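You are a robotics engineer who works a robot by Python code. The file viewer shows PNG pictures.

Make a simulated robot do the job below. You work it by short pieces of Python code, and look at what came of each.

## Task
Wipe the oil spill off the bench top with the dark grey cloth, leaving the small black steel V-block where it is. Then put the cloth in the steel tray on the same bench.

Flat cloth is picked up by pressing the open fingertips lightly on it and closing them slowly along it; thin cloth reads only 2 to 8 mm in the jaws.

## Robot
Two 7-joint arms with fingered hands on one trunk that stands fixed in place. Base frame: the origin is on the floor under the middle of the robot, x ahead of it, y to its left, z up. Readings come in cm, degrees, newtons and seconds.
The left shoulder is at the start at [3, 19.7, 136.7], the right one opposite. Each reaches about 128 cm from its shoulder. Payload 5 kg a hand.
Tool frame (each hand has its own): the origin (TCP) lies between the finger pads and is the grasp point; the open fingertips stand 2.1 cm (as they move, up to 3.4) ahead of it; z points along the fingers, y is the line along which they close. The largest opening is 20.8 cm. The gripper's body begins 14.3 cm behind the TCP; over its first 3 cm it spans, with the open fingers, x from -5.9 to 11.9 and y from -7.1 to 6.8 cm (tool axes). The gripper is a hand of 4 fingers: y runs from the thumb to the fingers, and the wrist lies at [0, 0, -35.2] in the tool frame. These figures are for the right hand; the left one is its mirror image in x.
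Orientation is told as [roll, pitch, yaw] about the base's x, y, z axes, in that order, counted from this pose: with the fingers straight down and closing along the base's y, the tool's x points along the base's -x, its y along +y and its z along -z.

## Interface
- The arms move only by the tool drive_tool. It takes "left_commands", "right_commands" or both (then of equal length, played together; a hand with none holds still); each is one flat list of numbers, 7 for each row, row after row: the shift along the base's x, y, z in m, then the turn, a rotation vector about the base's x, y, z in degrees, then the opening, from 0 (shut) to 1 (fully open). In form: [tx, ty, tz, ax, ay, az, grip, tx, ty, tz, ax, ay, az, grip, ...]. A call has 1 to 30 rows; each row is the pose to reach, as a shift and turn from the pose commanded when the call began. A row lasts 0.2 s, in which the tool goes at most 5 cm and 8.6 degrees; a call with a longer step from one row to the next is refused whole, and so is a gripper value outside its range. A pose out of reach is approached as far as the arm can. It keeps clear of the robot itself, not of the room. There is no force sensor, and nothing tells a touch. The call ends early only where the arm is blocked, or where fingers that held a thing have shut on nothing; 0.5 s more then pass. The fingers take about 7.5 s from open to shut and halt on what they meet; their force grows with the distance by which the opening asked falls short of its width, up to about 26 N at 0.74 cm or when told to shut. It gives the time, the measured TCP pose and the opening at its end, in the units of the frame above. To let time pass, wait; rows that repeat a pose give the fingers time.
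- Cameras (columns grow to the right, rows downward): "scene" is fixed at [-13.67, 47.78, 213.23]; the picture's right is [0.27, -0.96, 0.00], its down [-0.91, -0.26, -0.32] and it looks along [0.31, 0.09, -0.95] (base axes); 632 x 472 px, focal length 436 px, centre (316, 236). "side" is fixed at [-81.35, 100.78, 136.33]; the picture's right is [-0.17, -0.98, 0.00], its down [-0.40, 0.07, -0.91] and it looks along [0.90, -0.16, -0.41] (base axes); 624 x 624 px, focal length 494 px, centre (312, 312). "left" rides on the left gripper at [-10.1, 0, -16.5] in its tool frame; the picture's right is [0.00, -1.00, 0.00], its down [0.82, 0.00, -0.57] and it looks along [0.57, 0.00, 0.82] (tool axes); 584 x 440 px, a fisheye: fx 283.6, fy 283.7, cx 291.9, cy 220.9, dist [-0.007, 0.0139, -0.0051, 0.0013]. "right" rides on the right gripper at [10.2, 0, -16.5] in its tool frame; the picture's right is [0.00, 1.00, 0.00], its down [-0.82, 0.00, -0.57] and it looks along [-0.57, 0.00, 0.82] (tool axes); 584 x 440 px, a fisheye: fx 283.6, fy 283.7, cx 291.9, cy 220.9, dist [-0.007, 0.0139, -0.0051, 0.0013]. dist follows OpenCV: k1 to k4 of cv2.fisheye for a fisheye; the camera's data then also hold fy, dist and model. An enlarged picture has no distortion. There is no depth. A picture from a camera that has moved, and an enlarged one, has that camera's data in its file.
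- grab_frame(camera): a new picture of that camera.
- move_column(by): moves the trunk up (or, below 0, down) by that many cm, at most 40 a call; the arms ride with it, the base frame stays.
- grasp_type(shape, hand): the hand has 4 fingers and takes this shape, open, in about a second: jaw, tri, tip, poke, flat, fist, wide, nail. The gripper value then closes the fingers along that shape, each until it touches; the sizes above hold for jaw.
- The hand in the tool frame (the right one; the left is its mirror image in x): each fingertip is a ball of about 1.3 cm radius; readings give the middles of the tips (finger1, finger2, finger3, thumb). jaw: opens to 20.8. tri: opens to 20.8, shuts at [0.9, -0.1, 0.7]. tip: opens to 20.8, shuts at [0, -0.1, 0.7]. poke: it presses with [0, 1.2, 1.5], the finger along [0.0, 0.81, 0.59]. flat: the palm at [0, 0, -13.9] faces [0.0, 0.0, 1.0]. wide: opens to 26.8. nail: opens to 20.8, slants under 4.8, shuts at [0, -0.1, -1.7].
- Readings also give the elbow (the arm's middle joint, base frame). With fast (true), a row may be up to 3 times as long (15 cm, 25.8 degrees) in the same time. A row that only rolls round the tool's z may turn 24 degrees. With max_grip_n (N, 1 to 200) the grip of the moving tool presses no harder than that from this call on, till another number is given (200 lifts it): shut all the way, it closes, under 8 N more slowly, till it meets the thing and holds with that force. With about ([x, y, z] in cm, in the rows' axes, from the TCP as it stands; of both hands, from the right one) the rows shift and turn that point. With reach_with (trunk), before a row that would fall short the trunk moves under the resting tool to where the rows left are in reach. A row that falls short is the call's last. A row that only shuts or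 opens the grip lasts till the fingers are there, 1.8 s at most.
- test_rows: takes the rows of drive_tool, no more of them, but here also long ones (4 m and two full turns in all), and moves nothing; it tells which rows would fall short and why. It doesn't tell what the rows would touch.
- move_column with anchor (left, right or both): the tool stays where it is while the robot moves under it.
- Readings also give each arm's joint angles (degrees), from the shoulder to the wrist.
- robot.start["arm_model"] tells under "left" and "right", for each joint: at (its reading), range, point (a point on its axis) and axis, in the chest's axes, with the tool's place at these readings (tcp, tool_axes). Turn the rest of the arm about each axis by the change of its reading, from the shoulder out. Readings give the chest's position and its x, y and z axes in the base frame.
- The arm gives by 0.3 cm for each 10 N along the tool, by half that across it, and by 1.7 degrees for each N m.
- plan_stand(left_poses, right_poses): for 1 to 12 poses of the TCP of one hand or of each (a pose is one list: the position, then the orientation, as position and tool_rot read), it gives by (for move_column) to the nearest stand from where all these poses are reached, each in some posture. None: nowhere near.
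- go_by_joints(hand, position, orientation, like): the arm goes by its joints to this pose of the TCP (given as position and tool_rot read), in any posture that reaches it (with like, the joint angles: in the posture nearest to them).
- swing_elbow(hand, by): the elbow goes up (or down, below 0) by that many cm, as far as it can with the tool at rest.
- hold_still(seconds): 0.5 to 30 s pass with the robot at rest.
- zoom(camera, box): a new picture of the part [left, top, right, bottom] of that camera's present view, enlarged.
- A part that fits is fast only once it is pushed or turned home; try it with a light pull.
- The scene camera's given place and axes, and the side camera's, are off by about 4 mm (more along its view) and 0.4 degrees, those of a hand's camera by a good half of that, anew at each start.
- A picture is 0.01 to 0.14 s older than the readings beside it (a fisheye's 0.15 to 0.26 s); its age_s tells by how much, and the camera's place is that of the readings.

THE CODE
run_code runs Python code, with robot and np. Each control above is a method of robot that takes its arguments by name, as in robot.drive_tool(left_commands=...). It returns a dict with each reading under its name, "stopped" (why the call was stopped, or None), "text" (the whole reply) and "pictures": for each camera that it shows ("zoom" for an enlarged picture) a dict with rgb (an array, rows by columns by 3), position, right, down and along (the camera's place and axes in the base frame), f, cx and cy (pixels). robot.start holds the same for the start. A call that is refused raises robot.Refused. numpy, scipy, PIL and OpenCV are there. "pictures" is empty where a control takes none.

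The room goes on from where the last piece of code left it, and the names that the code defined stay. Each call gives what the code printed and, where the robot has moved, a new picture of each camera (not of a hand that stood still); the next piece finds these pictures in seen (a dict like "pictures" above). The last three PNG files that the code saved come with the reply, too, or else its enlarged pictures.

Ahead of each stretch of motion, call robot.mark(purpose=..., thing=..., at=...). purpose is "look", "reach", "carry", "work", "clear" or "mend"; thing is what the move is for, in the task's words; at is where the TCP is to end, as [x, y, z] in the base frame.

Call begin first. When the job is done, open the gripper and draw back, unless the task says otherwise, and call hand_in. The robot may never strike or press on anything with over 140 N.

Request:
begin()

```text
The code runs in /workdir/runs/start0.
time: 0.0
left_position: [39.24, 57.44, 110.98]
left_tool_rot: [-0.1, 0.1, 0.0]
left_opening: 20.8
left_shape: jaw
left_fingertips: [[-3.74, 11.71, 0.84], [-0.02, 11.7, 0.86], [3.62, 11.7, 0.8], [-0.02, -12.0, 0.65]]
left_joint angles: [35.1, 8.0, -7.3, 121.4, -22.1, 38.9, 63.7]
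left_elbow: [11.71, 42.0, 178.22]
right_position: [70.02, 1.24, 111.76]
right_tool_rot: [-0.1, 0.1, 0.1]
right_opening: 20.76
right_shape: jaw
right_fingertips: [[3.6, 11.61, 0.92], [0.02, 11.67, 0.86], [-3.72, 11.65, 0.93], [-0.03, -11.83, 0.59]]
right_joint angles: [-22.5, 44.2, -4.7, 91.4, -19.8, 52.7, -57.9]
right_elbow: [36.91, -17.57, 170.35]
trunk travel left (down, up): [-21.9, 27.1]
chest position: [0.53, 0.26, 136.53]
chest axes: [[1.0, 0.0, -0.0033], [0.0, 1.0, -0.002], [0.0033, 0.002, 1.0]]
at 0 s; pictures: scene, right, left, side
```

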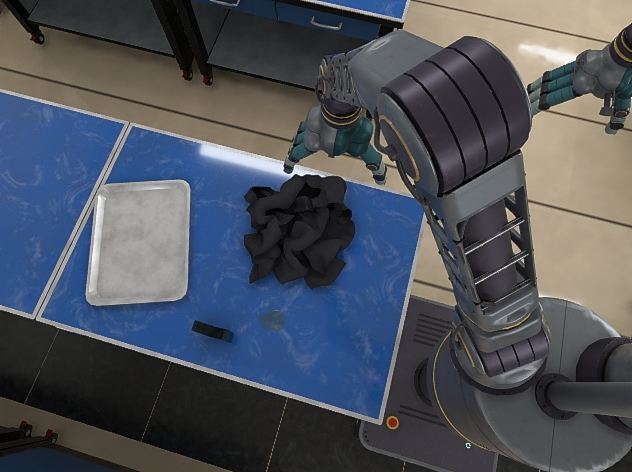

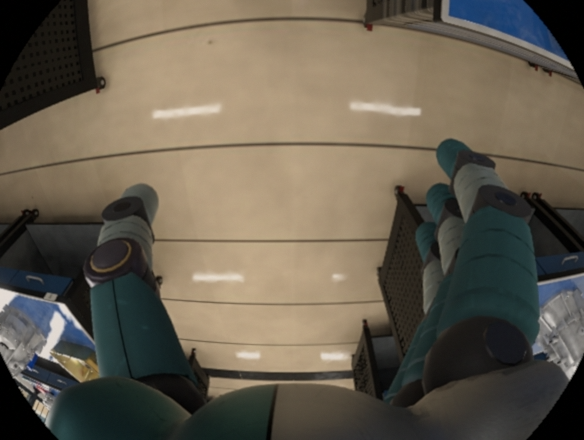

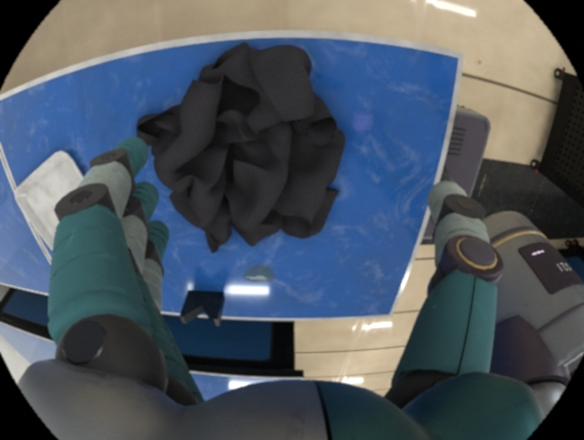

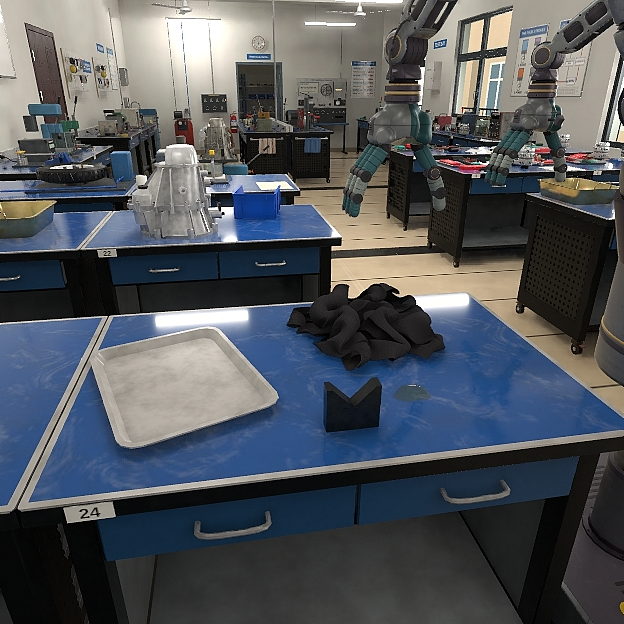

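```python
from PIL import Image
import cv2
print(robot.start.keys())
print(robot.start['arm_model'])
for k,p in robot.start['pictures'].items():
    print(k,{a:b for a,b in p.items() if a!='rgb'})
z1=robot.zoom(camera='scene',box=[170,260,330,380])
z2=robot.zoom(camera='side',box=[300,340,460,460])
z3=robot.zoom(camera='scene',box=[220,160,380,300])
```

```text
dict_keys(['stopped', 'text', 'time', 'left_position', 'left_tool_rot', 'left_opening', 'left_shape', 'left_fingertips', 'left_joint angles', 'left_elbow', 'right_position', 'right_tool_rot', 'right_opening', 'right_shape', 'right_fingertips', 'right_joint angles', 'right_elbow', 'trunk travel left (down, up)', 'chest position', 'chest axes', 'pictures', 'arm_model'])
{'left': {'at': [35.06, 8.02, -7.28, 121.42, -22.11, 38.87, 63.72], 'range': [[-129.0, 129.0], [-84.0, 118.0], [-147.0, 147.0], [2.0, 147.0], [-164.0, 164.0], [-115.0, 115.0], [-172.0, 172.0]], 'point': [[2.61, 13.34, -16.51], [2.55, 19.41, 0.22], [4.15, 25.34, 13.19], [11.03, 41.67, 41.93], [21.1, 48.46, 33.51], [38.13, 56.87, 10.25], [38.17, 56.89, 3.25]], 'axis': [[-0.0031, 0.341, 0.9401], [-0.5735, 0.7695, -0.281], [-0.1113, -0.413, -0.9039], [-0.6717, 0.7016, -0.2379], [-0.567, -0.2801, 0.7746], [-0.4428, 0.8966, 0.0002], [-0.0056, -0.0029, 1.0]], 'slides': [False, False, False, False, False, False, False], 'tcp': [38.33, 56.97, -24.97], 'tool_axes': [[-1.0, 0.0, -0.0056], [-0.0001, 1.0, 0.0029], [0.0056, 0.0029, -1.0]]}, 'right': {'at': [-22.47, 44.21, -4.71, 91.38, -19.8, 52.75, -57.93], 'range': [[-129.0, 129.0], [-84.0, 118.0], [-147.0, 147.0], [2.0, 147.0], [-164.0, 164.0], [-115.0, 115.0], [-172.0, 172.0]], 'point': [[2.61, -13.83, -16.57], [2.55, -19.96, 0.14], [11.76, -19.92, 11.15], [36.25, -17.99, 34.32], [48.66, -11.93, 29.08], [69.01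, 0.82, 11.05], [69.05, 0.84, 4.05]], 'axis': [[0.0031, 0.3448, -0.9387], [-0.3833, 0.8674, 0.3174], [0.6418, 0.003, 0.7669], [-0.3275, 0.9053, 0.2705], [0.6778, 0.4245, -0.6004], [-0.5311, 0.8473, -0.0005], [0.0056, 0.0029, -1.0]], 'slides': [False, False, False, False, False, False, False], 'tcp': [69.21, 0.92, -24.16], 'tool_axes': [[-1.0, -0.0001, -0.0056], [-0.0001, 1.0, 0.0029], [0.0056, 0.0029, -1.0]]}}
scene {'position': array([-13.67,  47.78, 213.23]), 'right': array([ 0.2703, -0.9628,  0.    ]), 'down': array([-0.9129, -0.2563, -0.3178]), 'along': array([ 0.3059,  0.0859, -0.9482]), 'f': 436.1, 'cx': 316.0, 'cy': 236.0, 'age_s': 0.053}
right {'position': array([ 59.87,   1.45, 128.15]), 'right': array([ 0.0041,  1.    , -0.002 ]), 'down': array([ 0.8206, -0.0023,  0.5715]), 'along': array([ 0.5715, -0.004 , -0.8206]), 'f': 283.6, 'cx': 291.9, 'cy': 220.9, 'fy': 283.7, 'dist': array([-0.007 ,  0.0139, -0.0051,  0.0013]), 'model': 'fisheye', 'age_s': 0.217}
left {'position': array([ 49.12,  57.55, 127.35]), 'right': array([ 0.0039, -1.    ,  0.0033]), 'down': array([-0.8199, -0.0014,  0.5726]), 'along': array([-0.5726, -0.0049, -0.8199]), 'f': 283.6, 'cx': 291.9, 'cy': 220.9, 'fy': 283.7, 'dist': array([-0.007 ,  0.0139, -0.0051,  0.0013]), 'model': 'fisheye', 'age_s': 0.227}
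side {'position': array([-81.35, 100.78, 136.33]), 'right': array([-0.1733, -0.9849,  0.    ]), 'down': array([-0.4009,  0.0705, -0.9134]), 'along': array([ 0.8996, -0.1583, -0.4071]), 'f': 493.5, 'cx': 312.0, 'cy': 312.0, 'age_s': 0.028}
at 0 s; pictures: 002_zoom.png, 003_zoom.png, 004_zoom.png
```

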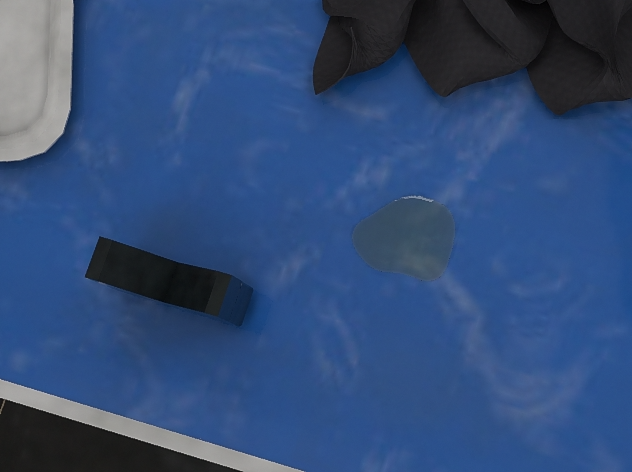

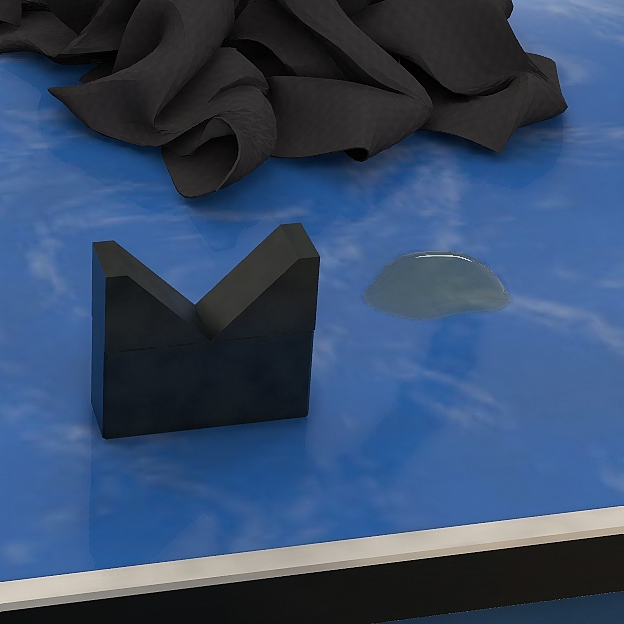

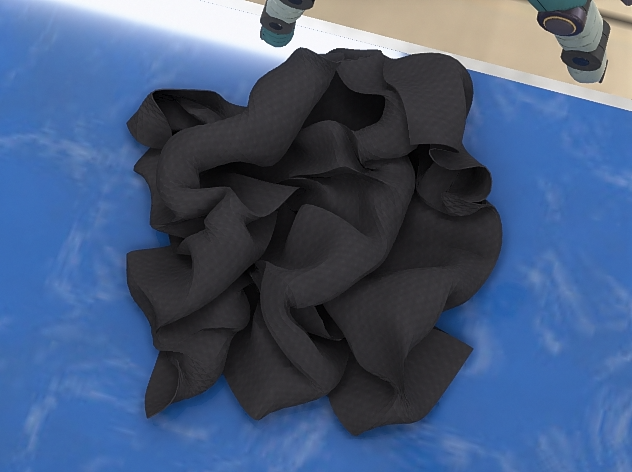

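```python
P0=robot.start['pictures']
def ray(p,u,v):
    if p.get('model')=='fisheye':
        K=np.array([[p['f'],0,p['cx']],[0,p['fy'],p['cy']],[0,0,1]])
        xy=cv2.fisheye.undistortPoints(np.array([[[u,v]]],float),K,np.array(p['dist']))[0,0]
    else:
        xy=[(u-p['cx'])/p['f'],(v-p['cy'])/p['f']]
    d=xy[0]*np.array(p['right'])+xy[1]*np.array(p['down'])+np.array(p['along'])
    return np.array(p['position'],float),d/np.linalg.norm(d)
def tri(*obs):
    A=np.zeros((3,3));b=np.zeros(3);rs=[]
    for p,u,v in obs:
        o,d=ray(p,u,v);M=np.eye(3)-np.outer(d,d);A+=M;b+=M@o;rs.append((o,M))
    X=np.linalg.solve(A,b)
    return X.round(2),[round(float(np.linalg.norm(M@(X-o))),2) for o,M in rs]
def onz(p,u,v,z):
    o,d=ray(p,u,v);return (o+d*(z-o[2])/d[2]).round(2)
def proj(p,X):
    X=np.atleast_2d(np.array(X,float))-p['position']
    c=np.stack([X@p['right'],X@p['down'],X@p['along']],1)
    if p.get('model')=='fisheye':
        r=np.hypot(c[:,0],c[:,1]);th=np.arctan2(r,c[:,2]);k=p['dist']
        td=th*(1+k[0]*th**2+k[1]*th**4+k[2]*th**6+k[3]*th**8)
        return np.stack([p['cx']+p['f']*td*c[:,0]/r,p['cy']+p['fy']*td*c[:,1]/r],1)
    return np.stack([p['cx']+p['f']*c[:,0]/c[:,2],p['cy']+p['f']*c[:,1]/c[:,2]],1)
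S,D,L=P0['scene'],P0['side'],P0['left']
Z1,Z2,Z3=[z['pictures']['zoom'] for z in (z1,z2,z3)]
print({a:b for a,b in Z1.items() if a!='rgb'})
print('bench corners',tri((S,131,123),(D,111,316)),tri((S,38,320),(D,18,511)),tri((S,424,202),(D,467,293),(L,462,54)))
print('spill',tri((Z1,405,238),(Z2,438,286),(L,259,273)))
print('cloth corner',tri((Z1,316,94),(Z2,186,197)))
print('cloth corner',tri((Z3,473,348),(Z2,567,108)),tri((Z3,356,435),(Z2,500,152)))
print('Vtop',tri((Z1,85,277),(Z2,105,277)),tri((Z1,100,237),(Z2,92,242)),tri((Z1,218,316),(Z2,320,257)),tri((Z1,231,274),(Z2,301,223)))
print('Vbot',tri((Z1,242,326),(Z2,308,416)))
z4=robot.zoom(camera='side',box=[275,250,455,400])
z5=robot.zoom(camera='side',box=[80,300,290,470])
z6=robot.zoom(camera='scene',box=[60,165,220,320])
```

```text
{'position': array([-13.67,  47.78, 213.23]), 'right': array([ 0.2703, -0.9628,  0.    ]), 'down': array([-0.9129, -0.2563, -0.3178]), 'along': array([ 0.3059,  0.0859, -0.9482]), 'f': 1715.1, 'cx': 575.6, 'cy': -94.4, 'age_s': 0.053}
bench corners (array([ 52.63, 134.6 ,  78.96]), [0.11, 0.11]) (array([-19.28, 134.38,  79.04]), [0.13, 0.13]) (array([51.39, 28.01, 79.12]), [0.71, 0.27, 0.91])
spill (array([5.000e-02, 6.527e+01, 7.929e+01]), [0.18, 0.18, 0.16])
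cloth corner (array([ 8.96, 76.1 , 80.45]), [0.9, 0.9])
cloth corner (array([24.02, 47.69, 76.03]), [0.5, 0.5]) (array([12.48, 56.64, 79.72]), [0.26, 0.26])
Vtop (array([-9.83, 85.41, 88.58]), [0.15, 0.15]) (array([-6.87, 85.4 , 88.58]), [0.17, 0.17]) (array([-9.81, 75.37, 88.5 ]), [0.17, 0.17]) (array([-6.81, 75.41, 88.52]), [0.12, 0.12])
Vbot (array([-9.73, 75.36, 79.56]), [0.2, 0.2])
at 0 s; pictures: 005_zoom.png, 006_zoom.png, 007_zoom.png
```

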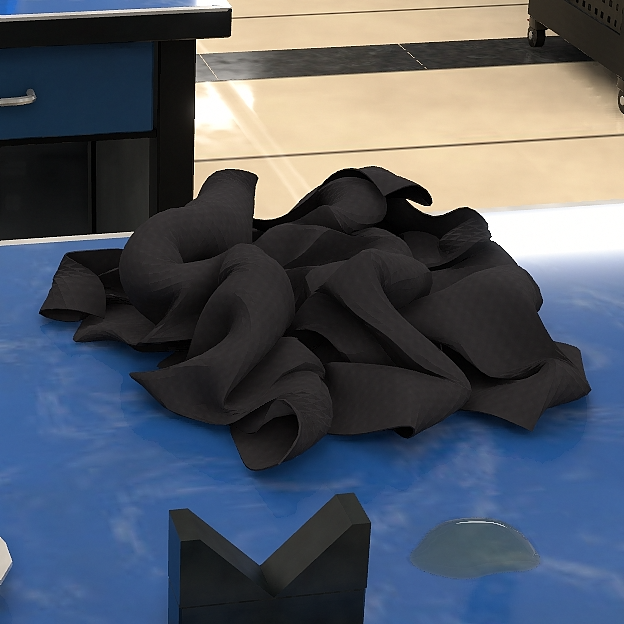

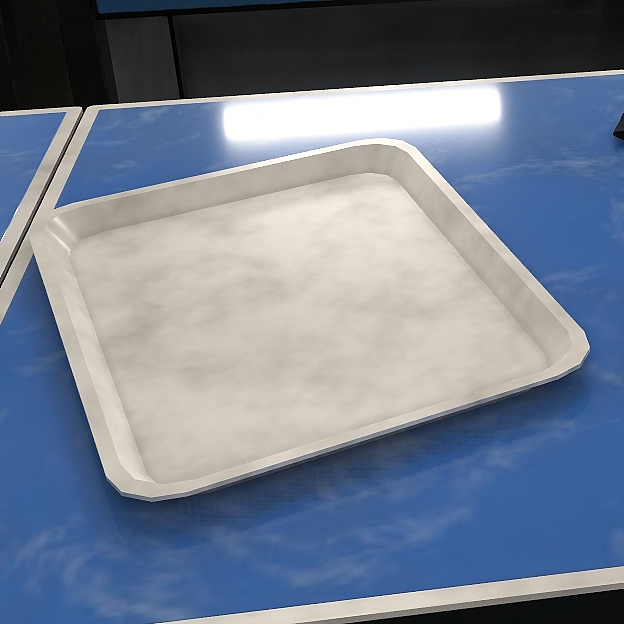

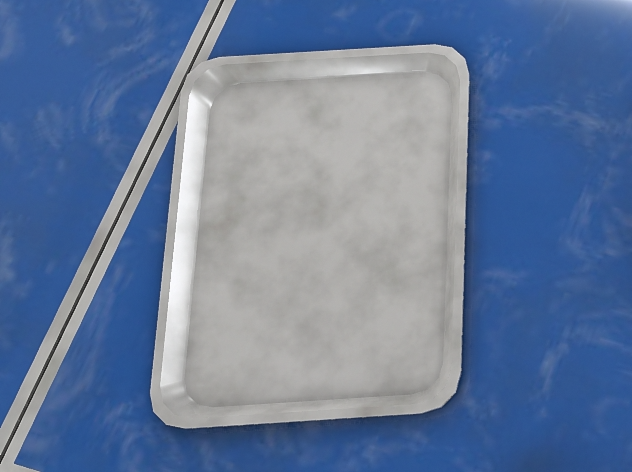

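```python
Z4,Z5,Z6=[z['pictures']['zoom'] for z in (z4,z5,z6)]
H=79.2
def ortho(p,z=H,xr=(-25,60),yr=(20,140),s=8,name=None,grid=10):
    xs=np.arange(xr[1],xr[0],-1/s);ys=np.arange(yr[1],yr[0],-1/s)
    X,Y=np.meshgrid(xs,ys,indexing='ij')
    uv=proj(p,np.stack([X.ravel(),Y.ravel(),np.full(X.size,z)],1)).astype(np.float32)
    im=cv2.remap(np.ascontiguousarray(p['rgb']),uv[:,0].reshape(X.shape),uv[:,1].reshape(X.shape),cv2.INTER_CUBIC)
    ov=im.copy()
    for x in range(int(np.ceil(xr[0]/grid))*grid,int(xr[1]),grid):
        r=int((xr[1]-x)*s);cv2.line(ov,(0,r),(im.shape[1],r),(255,255,0),1);cv2.putText(im,str(x),(2,r-2),0,0.4,(255,255,0),1);cv2.putText(ov,str(x),(2,r-2),0,0.4,(255,255,0),1)
    for y in range(int(np.ceil(yr[0]/grid))*grid,int(yr[1]),grid):
        c=int((yr[1]-y)*s);cv2.line(ov,(c,0),(c,im.shape[0]),(255,255,0),1);cv2.putText(im,str(y),(c+2,12),0,0.4,(255,255,0),1);cv2.putText(ov,str(y),(c+2,12),0,0.4,(255,255,0),1)
    im=cv2.addWeighted(im,0.7,ov,0.3,0)
    if name: Image.fromarray(im).save(name)
    return im
ortho(S,name='o1.png');ortho(L,name='o2.png')
print('tray rim',tri((Z6,420,413),(Z5,581,366)),tri((Z6,172,428),(Z5,154,501)),tri((Z6,437,44),(Z5,375,138)))
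for uv in [(150,429),(459,411),(472,42),(186,59)]: print(onz(Z6,*uv,82))
print('spill outline',[onz(Z1,*uv,H)[:2].tolist() for uv in [(353,237),(370,267),(435,281),(455,235),(445,205),(412,195),(380,210)]])
print('cloth',tri((Z3,300,48),(Z4,230,170)),tri((Z3,268,265),(Z4,310,275)),tri((Z3,128,252),(Z4,131,374)),tri((Z3,147,418),(Z4,250,470)))
```

```text
tray rim (array([-3.03, 94.52, 82.85]), [0.56, 0.56]) (array([-10.76, 118.92,  81.54]), [0.19, 0.19]) (array([ 35.4 , 108.12,  81.83]), [0.47, 0.47])
[-11.48 120.52  82.  ]
[-1.54 91.73 82.  ]
[ 36.76 104.96  82.  ]
[ 26.46 134.12  82.  ]
spill outline [[-1.13, 69.2], [-2.96, 67.23], [-2.62, 62.1], [1.15, 61.64], [3.15, 63.07], [3.2, 65.77], [1.41, 67.82]]
cloth (array([44.93, 70.7 , 87.36]), [0.52, 0.52]) (array([24.18, 68.56, 86.64]), [0.7, 0.7]) (array([23.29, 82.12, 80.73]), [0.06, 0.06]) (array([ 8.95, 76.18, 80.43]), [0.95, 0.95])
at 0 s; pictures: o1.png, o2.png
```

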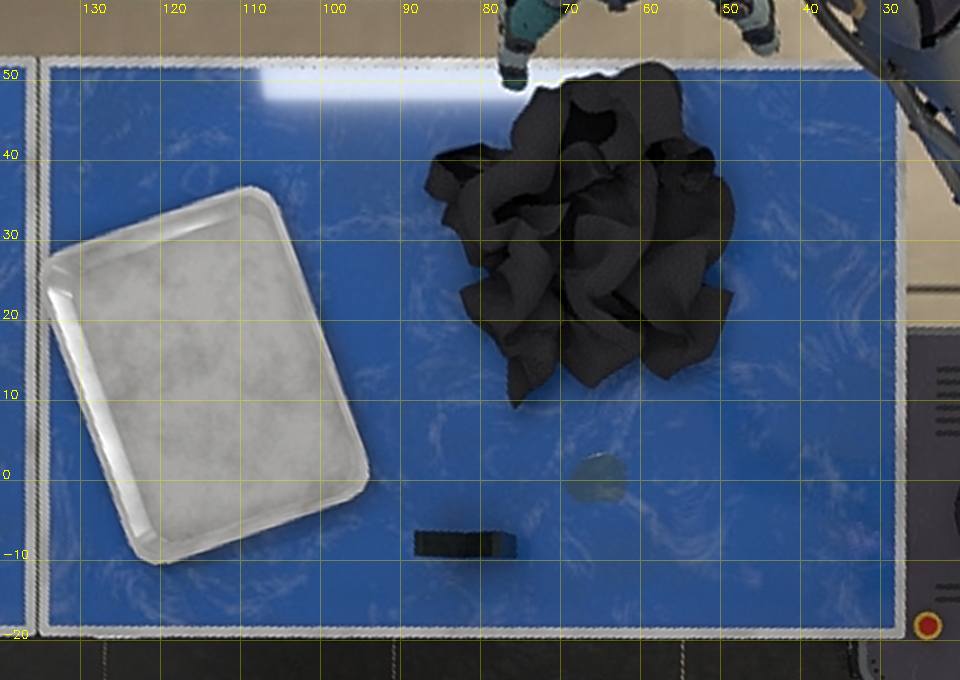

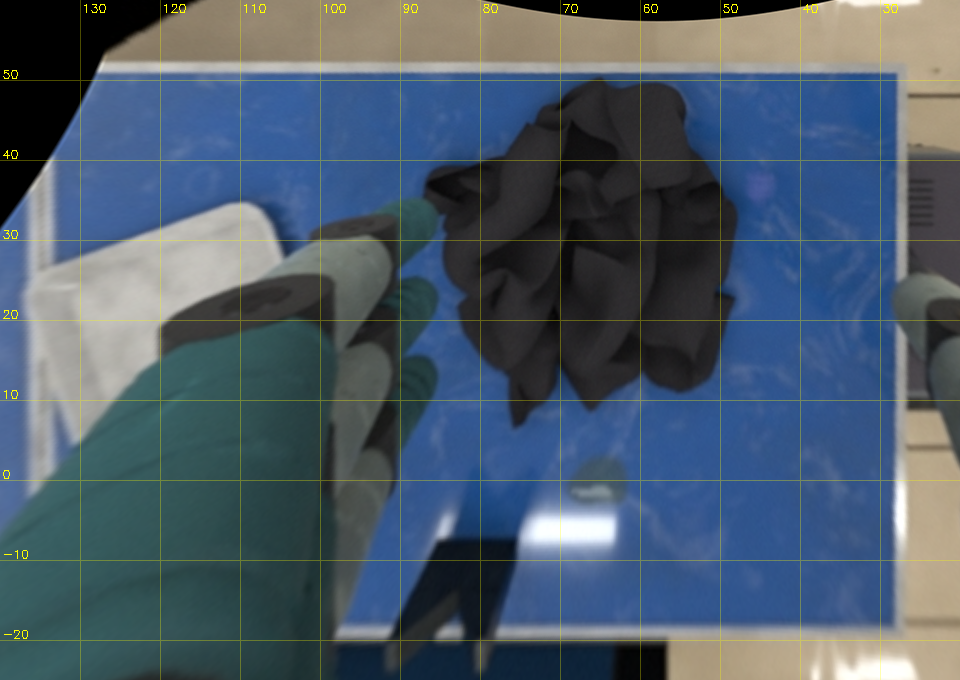

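```python
from scipy.spatial.transform import Rotation as Rot
R0=np.diag([-1.,1,-1])
def Rof(rpy): return Rot.from_euler('xyz',rpy,degrees=True)
def gam(rgb,g=0.55): return (255*(rgb/255.)**g).astype(np.uint8)
def tips(pos,rpy,op):
    R=Rof(rpy).as_matrix()@R0
    y=1.3+op/2
    z=2.1-(11.05-np.sqrt(11.05**2-(y-6.5)**2))
    return np.array([[-3.7,y,z],[0,y,z],[3.7,y,z],[0,-y-.2,z-.2]])@R.T+pos
ZL=robot.zoom(camera='left',box=[120,30,360,270])['pictures']['zoom']
for nm,p in (('a',Z3),('b',ZL),('c',Z4)):
    im=gam(p['rgb']).copy()
    for z,c in ((83,(255,0,0)),(89,(255,255,0))):
        for uv in proj(p,tips([27,71,z],[0,0,-65],16)):
            cv2.circle(im,tuple(int(a) for a in uv),8,c,2)
    Image.fromarray(im).resize((im.shape[1]*3//2,im.shape[0]*3//2),Image.LANCZOS).save(nm+'.png')
for poses in ([[27,71,82,0,0,-65],[0,65,82,0,0,-60],[-6,60,82,0,0,-60]],[[5,70,135,0,0,-65]],[[12.5,113,90,0,0,-70]],[[12.5,113,135,0,0,-70]]):
    print(robot.plan_stand(left_poses=poses)['text'])
for t in (15,25,35):
    rpy=(Rot.from_rotvec(np.radians(t)*np.array([.945,.326,0]))*Rof([0,0,-71])).as_euler('xyz',degrees=True).round(1).tolist()
    print(t,rpy,robot.plan_stand(left_poses=[[12.5,113,88]+rpy,[12.5,113,135]+rpy,[22,116,120]+rpy])['text'])
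```

```text
by: 0.0
by: 0.0
by: None
by: None
15 [-0.0, 15.0, -71.0] by: None
25 [-0.0, 25.0, -71.0] by: 10.0
35 [-0.0, 35.0, -71.0] by: 0.0
at 0 s; pictures: scene, side, a.png, b.png, c.png
```

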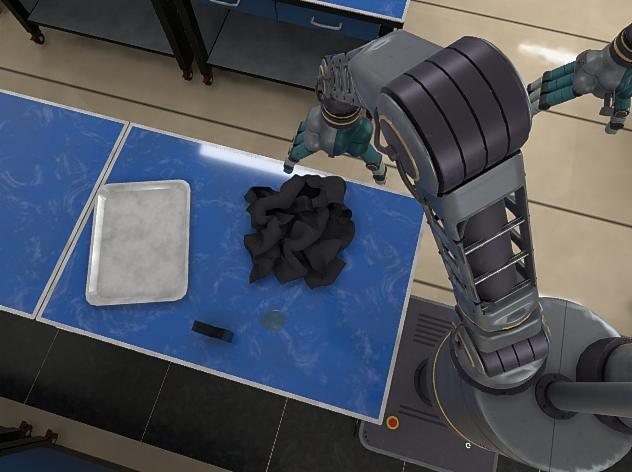

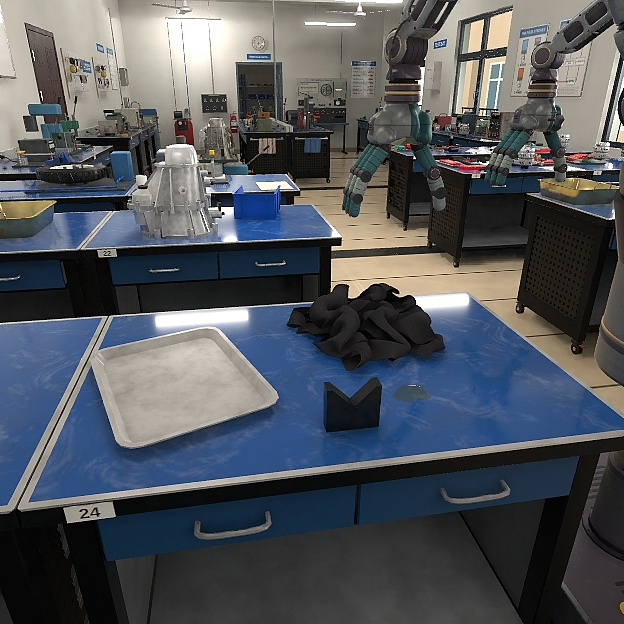

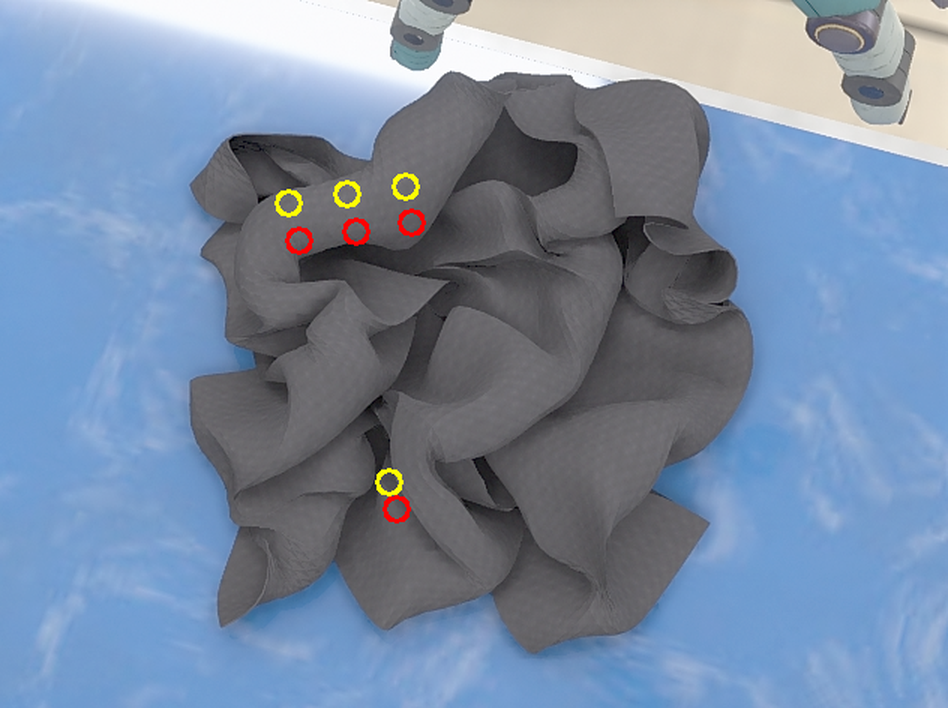

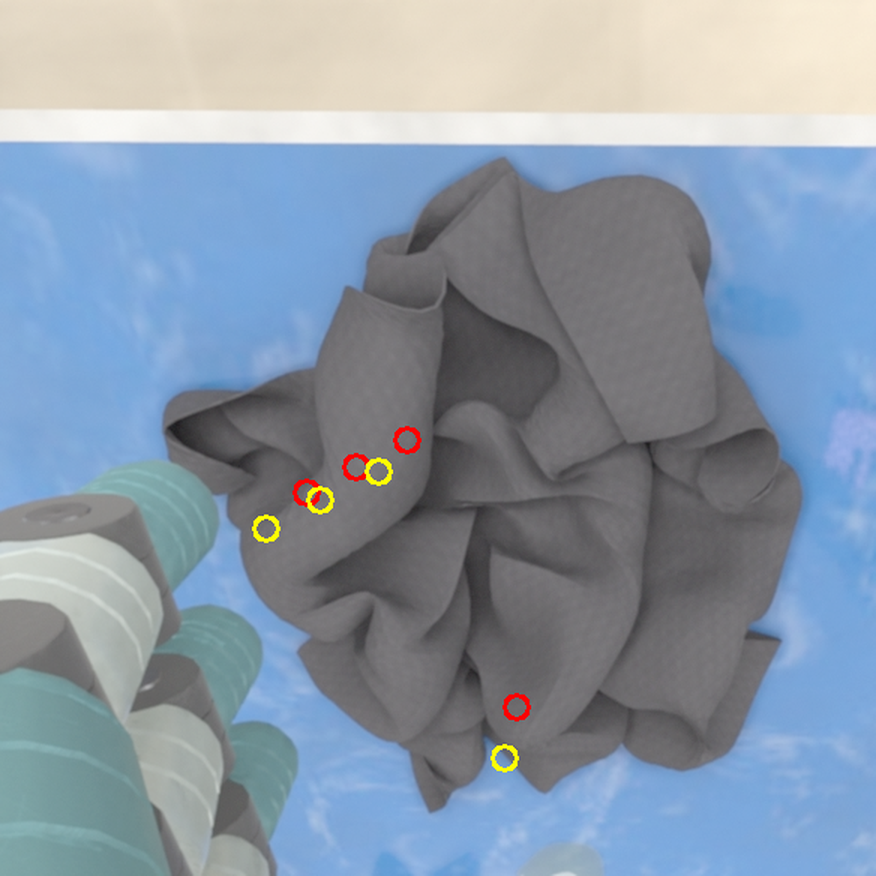

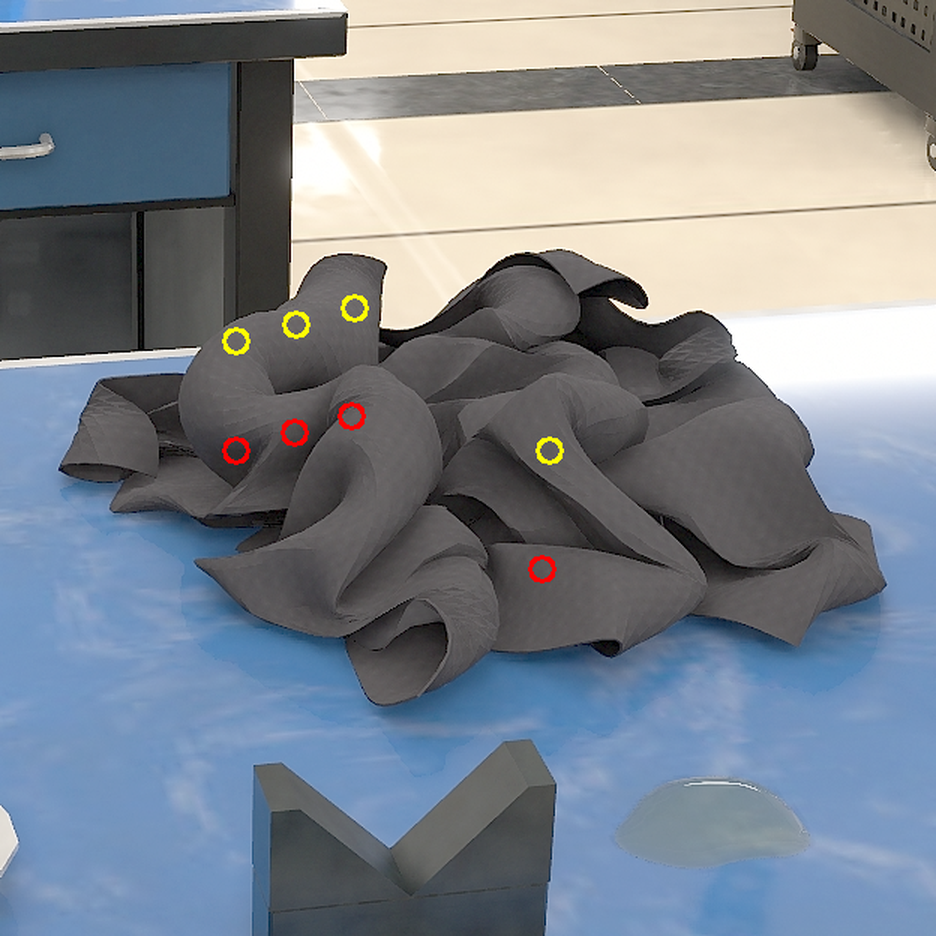

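```python
cmd={'p':np.array(robot.start['left_position'],float),'R':Rof(robot.start['left_tool_rot']),'g':1.0}
def rows_of(W):
    out=[]
    for p,rpy,g in W:
        out+=list((np.array(p)-cmd['p'])/100)+list((Rof(rpy)*cmd['R'].inv()).as_rotvec(degrees=True))+[float(np.clip(g,0,1))]
    return [float(a) for a in out]
def drive(W,**kw):
    r=robot.drive_tool(left_commands=rows_of(W),**kw)
    cmd['p']=np.array(W[-1][0],float);cmd['R']=Rof(W[-1][1]);cmd['g']=W[-1][2]
    print('stopped',r['stopped'],'t',r['time'],'cmd',cmd['p'].round(2),'pos',r['left_position'],r['left_tool_rot'],'open',r['left_opening'])
    print(' tips',r['left_fingertips'],'joints',r['left_joint angles'],'elbow',r['left_elbow'],'chest',r['chest position'])
    return r
def ss(t): t=np.clip(t,0,1);return t*t*(3-2*t)
p0=cmd['p'].copy();G=np.array([28.3,70.2,83.4])
N=20;W=[]
for i in range(1,N+1):
    t=i/N;a=ss(t/0.68);b=ss(t**1.25)
    W.append((np.r_[p0[:2]+(G[:2]-p0[:2])*a,p0[2]+(G[2]-p0[2])*b],[0,0,-72*a],1-(1-16/20.8)*min(1,t/0.6)))
for w in W: print(np.round(w[0],1),round(w[1][2],1),round(w[2],2))
print(robot.test_rows(left_commands=rows_of(W))['text'])
robot.mark(purpose='reach',thing='dark grey cloth',at=G.tolist())
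r=drive(W)
```

```text
[ 39.1  57.6 110.9] -1.1 0.98
[ 38.6  58.2 110.7] -4.2 0.96
[ 37.9  59.  110.3] -9.0 0.94
[ 37.   60.1 109.6] -15.0 0.92
[ 35.9  61.3 108.7] -22.0 0.9
[ 34.7  62.7 107.5] -29.7 0.88
[ 33.5  64.1 106.1] -37.6 0.87
[ 32.3  65.5 104.4] -45.4 0.85
[ 31.2  66.8 102.5] -52.9 0.83
[ 30.2  68.  100.5] -59.5 0.81
[29.3 69.  98.3] -65.1 0.79
[28.7 69.7 96. ] -69.2 0.77
[28.4 70.1 93.8] -71.6 0.77
[28.3 70.2 91.5] -72.0 0.77
[28.3 70.2 89.4] -72.0 0.77
[28.3 70.2 87.5] -72.0 0.77
[28.3 70.2 85.9] -72.0 0.77
[28.3 70.2 84.6] -72.0 0.77
[28.3 70.2 83.7] -72.0 0.77
[28.3 70.2 83.4] -72.0 0.77
every row is in reach
left fingertips at the last pose, as now bent (base frame): [[40.3, 70.2, 82.7], [39.1, 73.7, 82.7], [38.0, 77.2, 82.7], [16.6, 66.3, 82.9]]
stopped None t 4.3 cmd [28.3 70.2 83.4] pos [28.18, 70.06, 83.29] [0.1, -0.4, -72.2] open 15.89
 tips [[-3.64, 9.24, 0.85], [0.09, 9.2, 0.94], [3.72, 9.2, 0.9], [-0.04, -9.59, 0.61]] joints [62.4, 36.5, -3.7, 111.9, -23.0, 14.5, -25.8] elbow [17.67, 58.72, 160.83] chest [0.48, 0.4, 136.51]
at 5 s; pictures: scene, left, side
```

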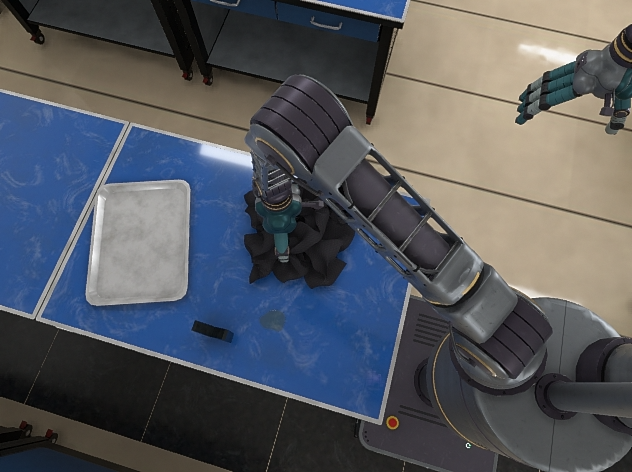

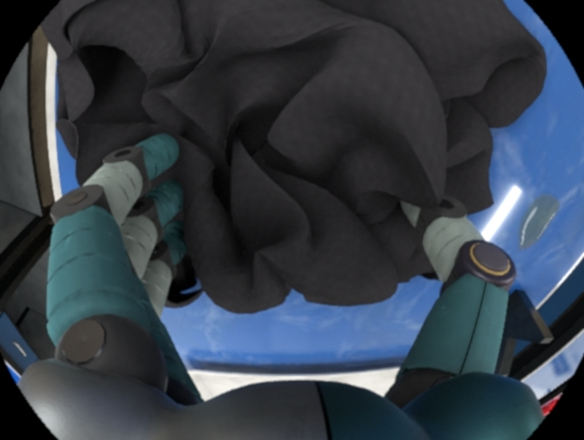

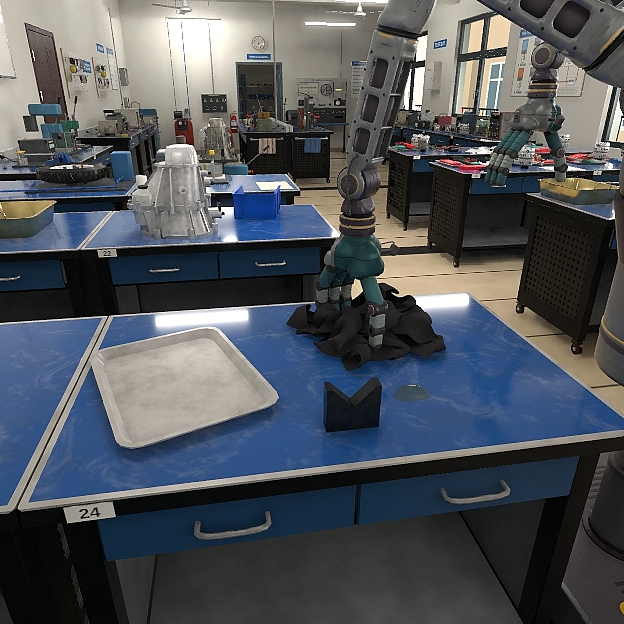

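```python
robot.mark(purpose='reach',thing='dark grey cloth',at=[28.3,70.2,82.3])
g0=cmd['g']
W=[([28.3,70.2,82.9],[0,0,-72],g0),([28.3,70.2,82.5],[0,0,-72],g0-.01),([28.3,70.2,82.3],[0,0,-72],g0-.03)]
W+=[([28.3,70.2,82.3],[0,0,-72],g) for g in (0.55,0.36,0.18,0.0)]
r=drive(W)
a=robot.zoom(camera='side',box=[275,250,455,430])['pictures']['zoom']
Image.fromarray(gam(a['rgb'],.7)).save('a.png')
b=robot.zoom(camera='scene',box=[170,160,390,360])['pictures']['zoom']
Image.fromarray(gam(ortho(b,xr=(-20,55),yr=(35,100),s=10),.7)).save('b.png')
```

```text
stopped None t 7.0 cmd [28.3 70.2 82.3] pos [28.32, 70.21, 82.32] [0.8, -0.4, -72.0] open 5.95
 tips [[-3.71, 4.26, 0.53], [-0.04, 4.0, 0.62], [3.71, 4.21, 0.76], [-0.01, -3.4, 0.08]] joints [62.4, 37.4, -3.8, 111.7, -22.9, 13.2, -25.6] elbow [17.79, 59.16, 159.73] chest [0.49, 0.37, 136.51]
at 8 s; pictures: scene, left, side, a.png, b.png
```

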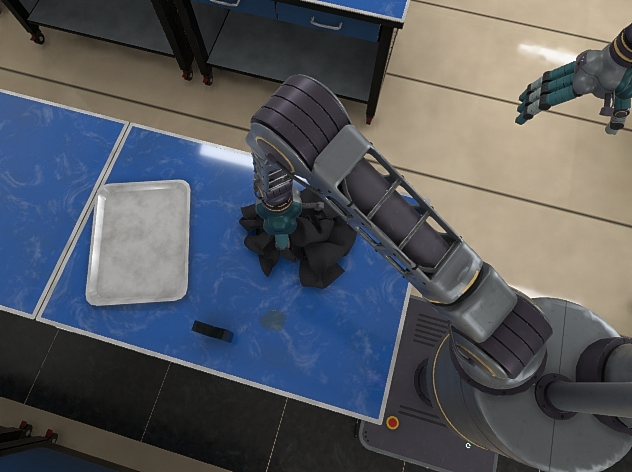

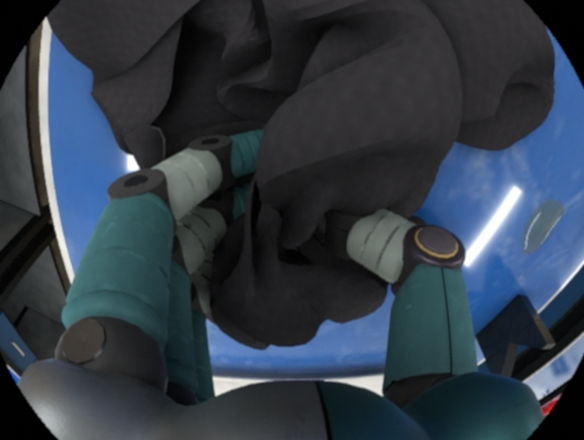

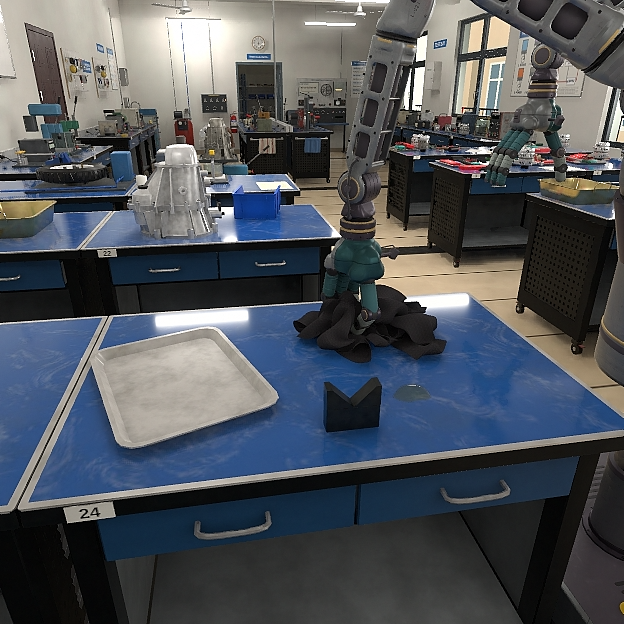

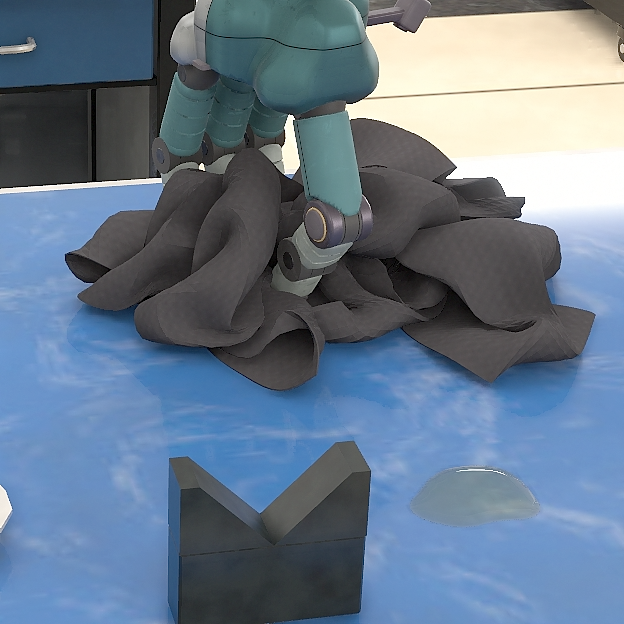

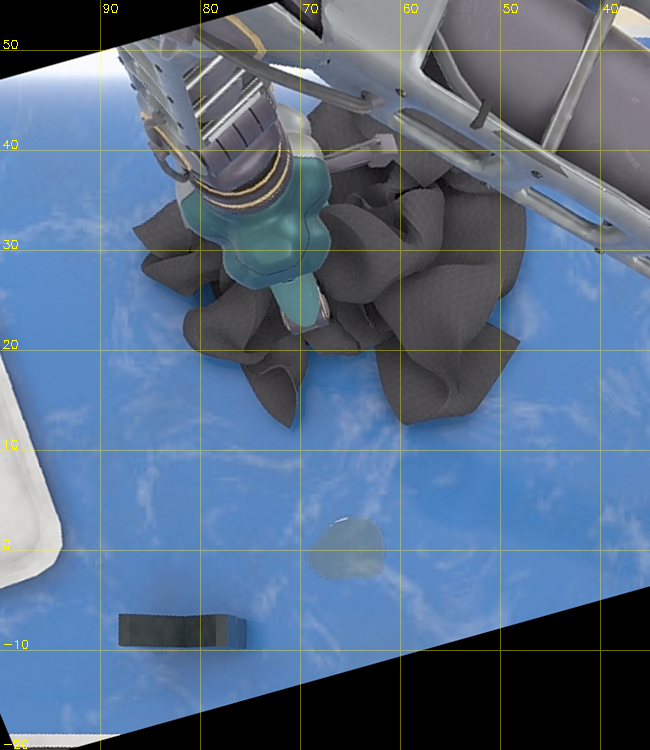

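```python
p0=cmd['p'].copy();G=np.array([10.5,68.0,81.9])
robot.mark(purpose='carry',thing='dark grey cloth',at=G.tolist())
N=10;W=[]
for i in range(1,N+1):
    t=i/N;a=ss(t)
    p=p0+(G-p0)*a;p[2]+=1.2*np.sin(np.pi*t)
    W.append((p,[0,0,-72+5*a],0))
r=drive(W)
def look():
    a=robot.zoom(camera='side',box=[290,270,510,470])['pictures']['zoom']
    Image.fromarray(gam(a['rgb'],.7)).save('a.png')
    b=robot.zoom(camera='scene',box=[170,200,410,400])['pictures']['zoom']
    Image.fromarray(gam(ortho(b,xr=(-22,45),yr=(27,97),s=11),.7)).save('b.png')
    return a,b
a,b=look()
```

```text
stopped None t 11.8 cmd [10.5 68.  81.9] pos [10.42, 68.04, 82.47] [0.8, 0.0, -67.2] open 1.27
 tips [[-3.71, 1.55, 0.76], [0.02, 2.0, 0.75], [3.72, 1.39, 0.73], [0.04, -1.37, 0.18]] joints [82.8, 33.5, 0.1, 122.6, -25.5, 3.8, -35.0] elbow [6.77, 60.4, 161.72] chest [0.39, 0.29, 136.5]
at 13 s; pictures: scene, left, side, a.png, b.png
```

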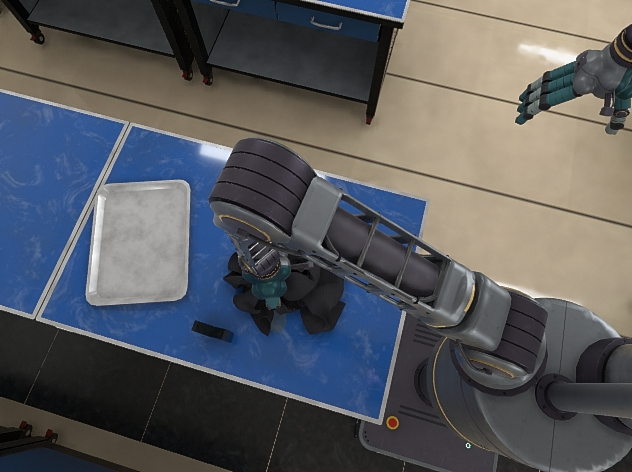

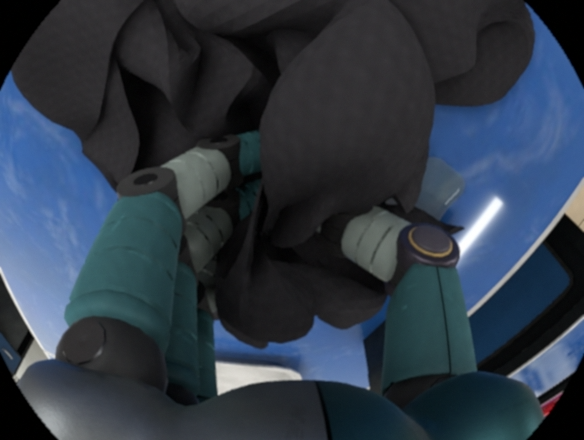

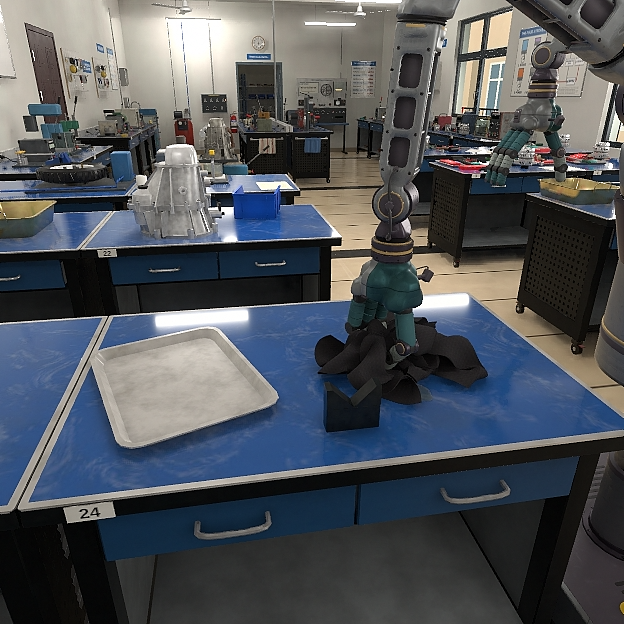

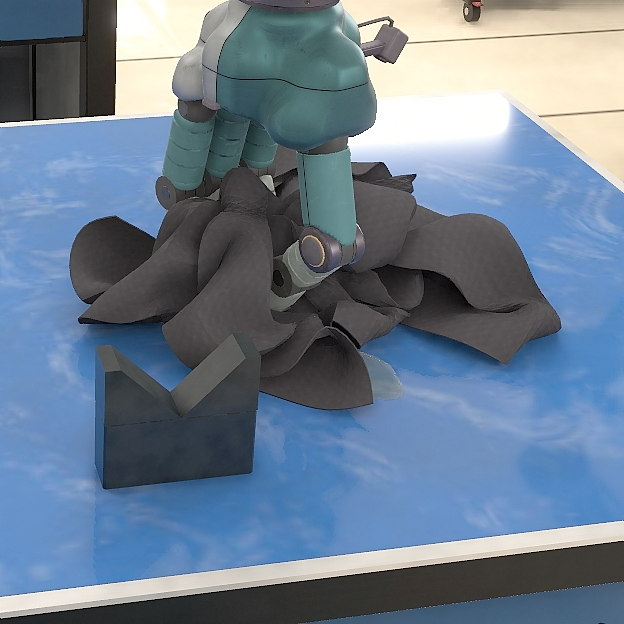

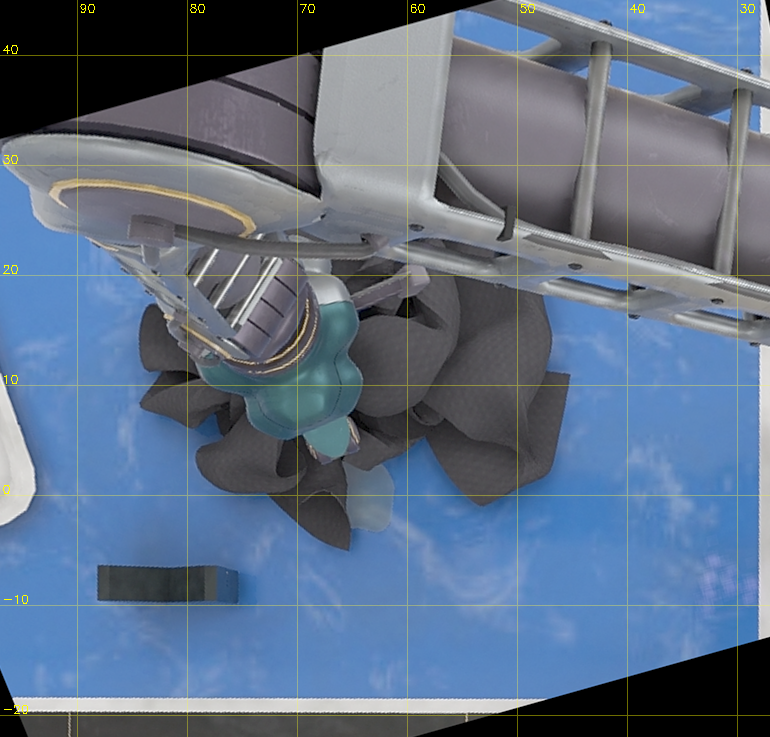

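```python
from scipy.interpolate import CubicSpline
def curve(pts,N,ease=True):
    pts=np.array(pts,float);d=np.r_[0,np.cumsum(np.linalg.norm(np.diff(pts[:,:3],axis=0),axis=1)**0.7)]
    cs=CubicSpline(d/d[-1],pts,bc_type='natural');t=np.arange(1,N+1)/N
    if ease: t=0.5*t+0.5*ss(t)
    return cs(t)
Q=curve([[10.5,68,82.15,-67],[5,66.2,82.15,-66],[0,64.7,82.15,-65],[-3.4,63.2,82.15,-65]],12)
robot.mark(purpose='work',thing='oil spill',at=Q[-1,:3].tolist())
r=drive([(q[:3],[0,0,q[3]],0) for q in Q])
a,b=look()
```

```text
stopped None t 15.9 cmd [-3.4  63.2  82.15] pos [-3.52, 63.05, 82.41] [0.6, 0.1, -65.0] open 1.27
 tips [[-3.71, 1.55, 0.76], [0.02, 2.0, 0.75], [3.72, 1.39, 0.73], [0.04, -1.37, 0.18]] joints [102.8, 32.9, 4.7, 129.1, -32.3, -2.4, -41.9] elbow [-3.16, 60.15, 162.48] chest [0.34, 0.33, 136.48]
at 16 s; pictures: scene, left, side, a.png, b.png
```

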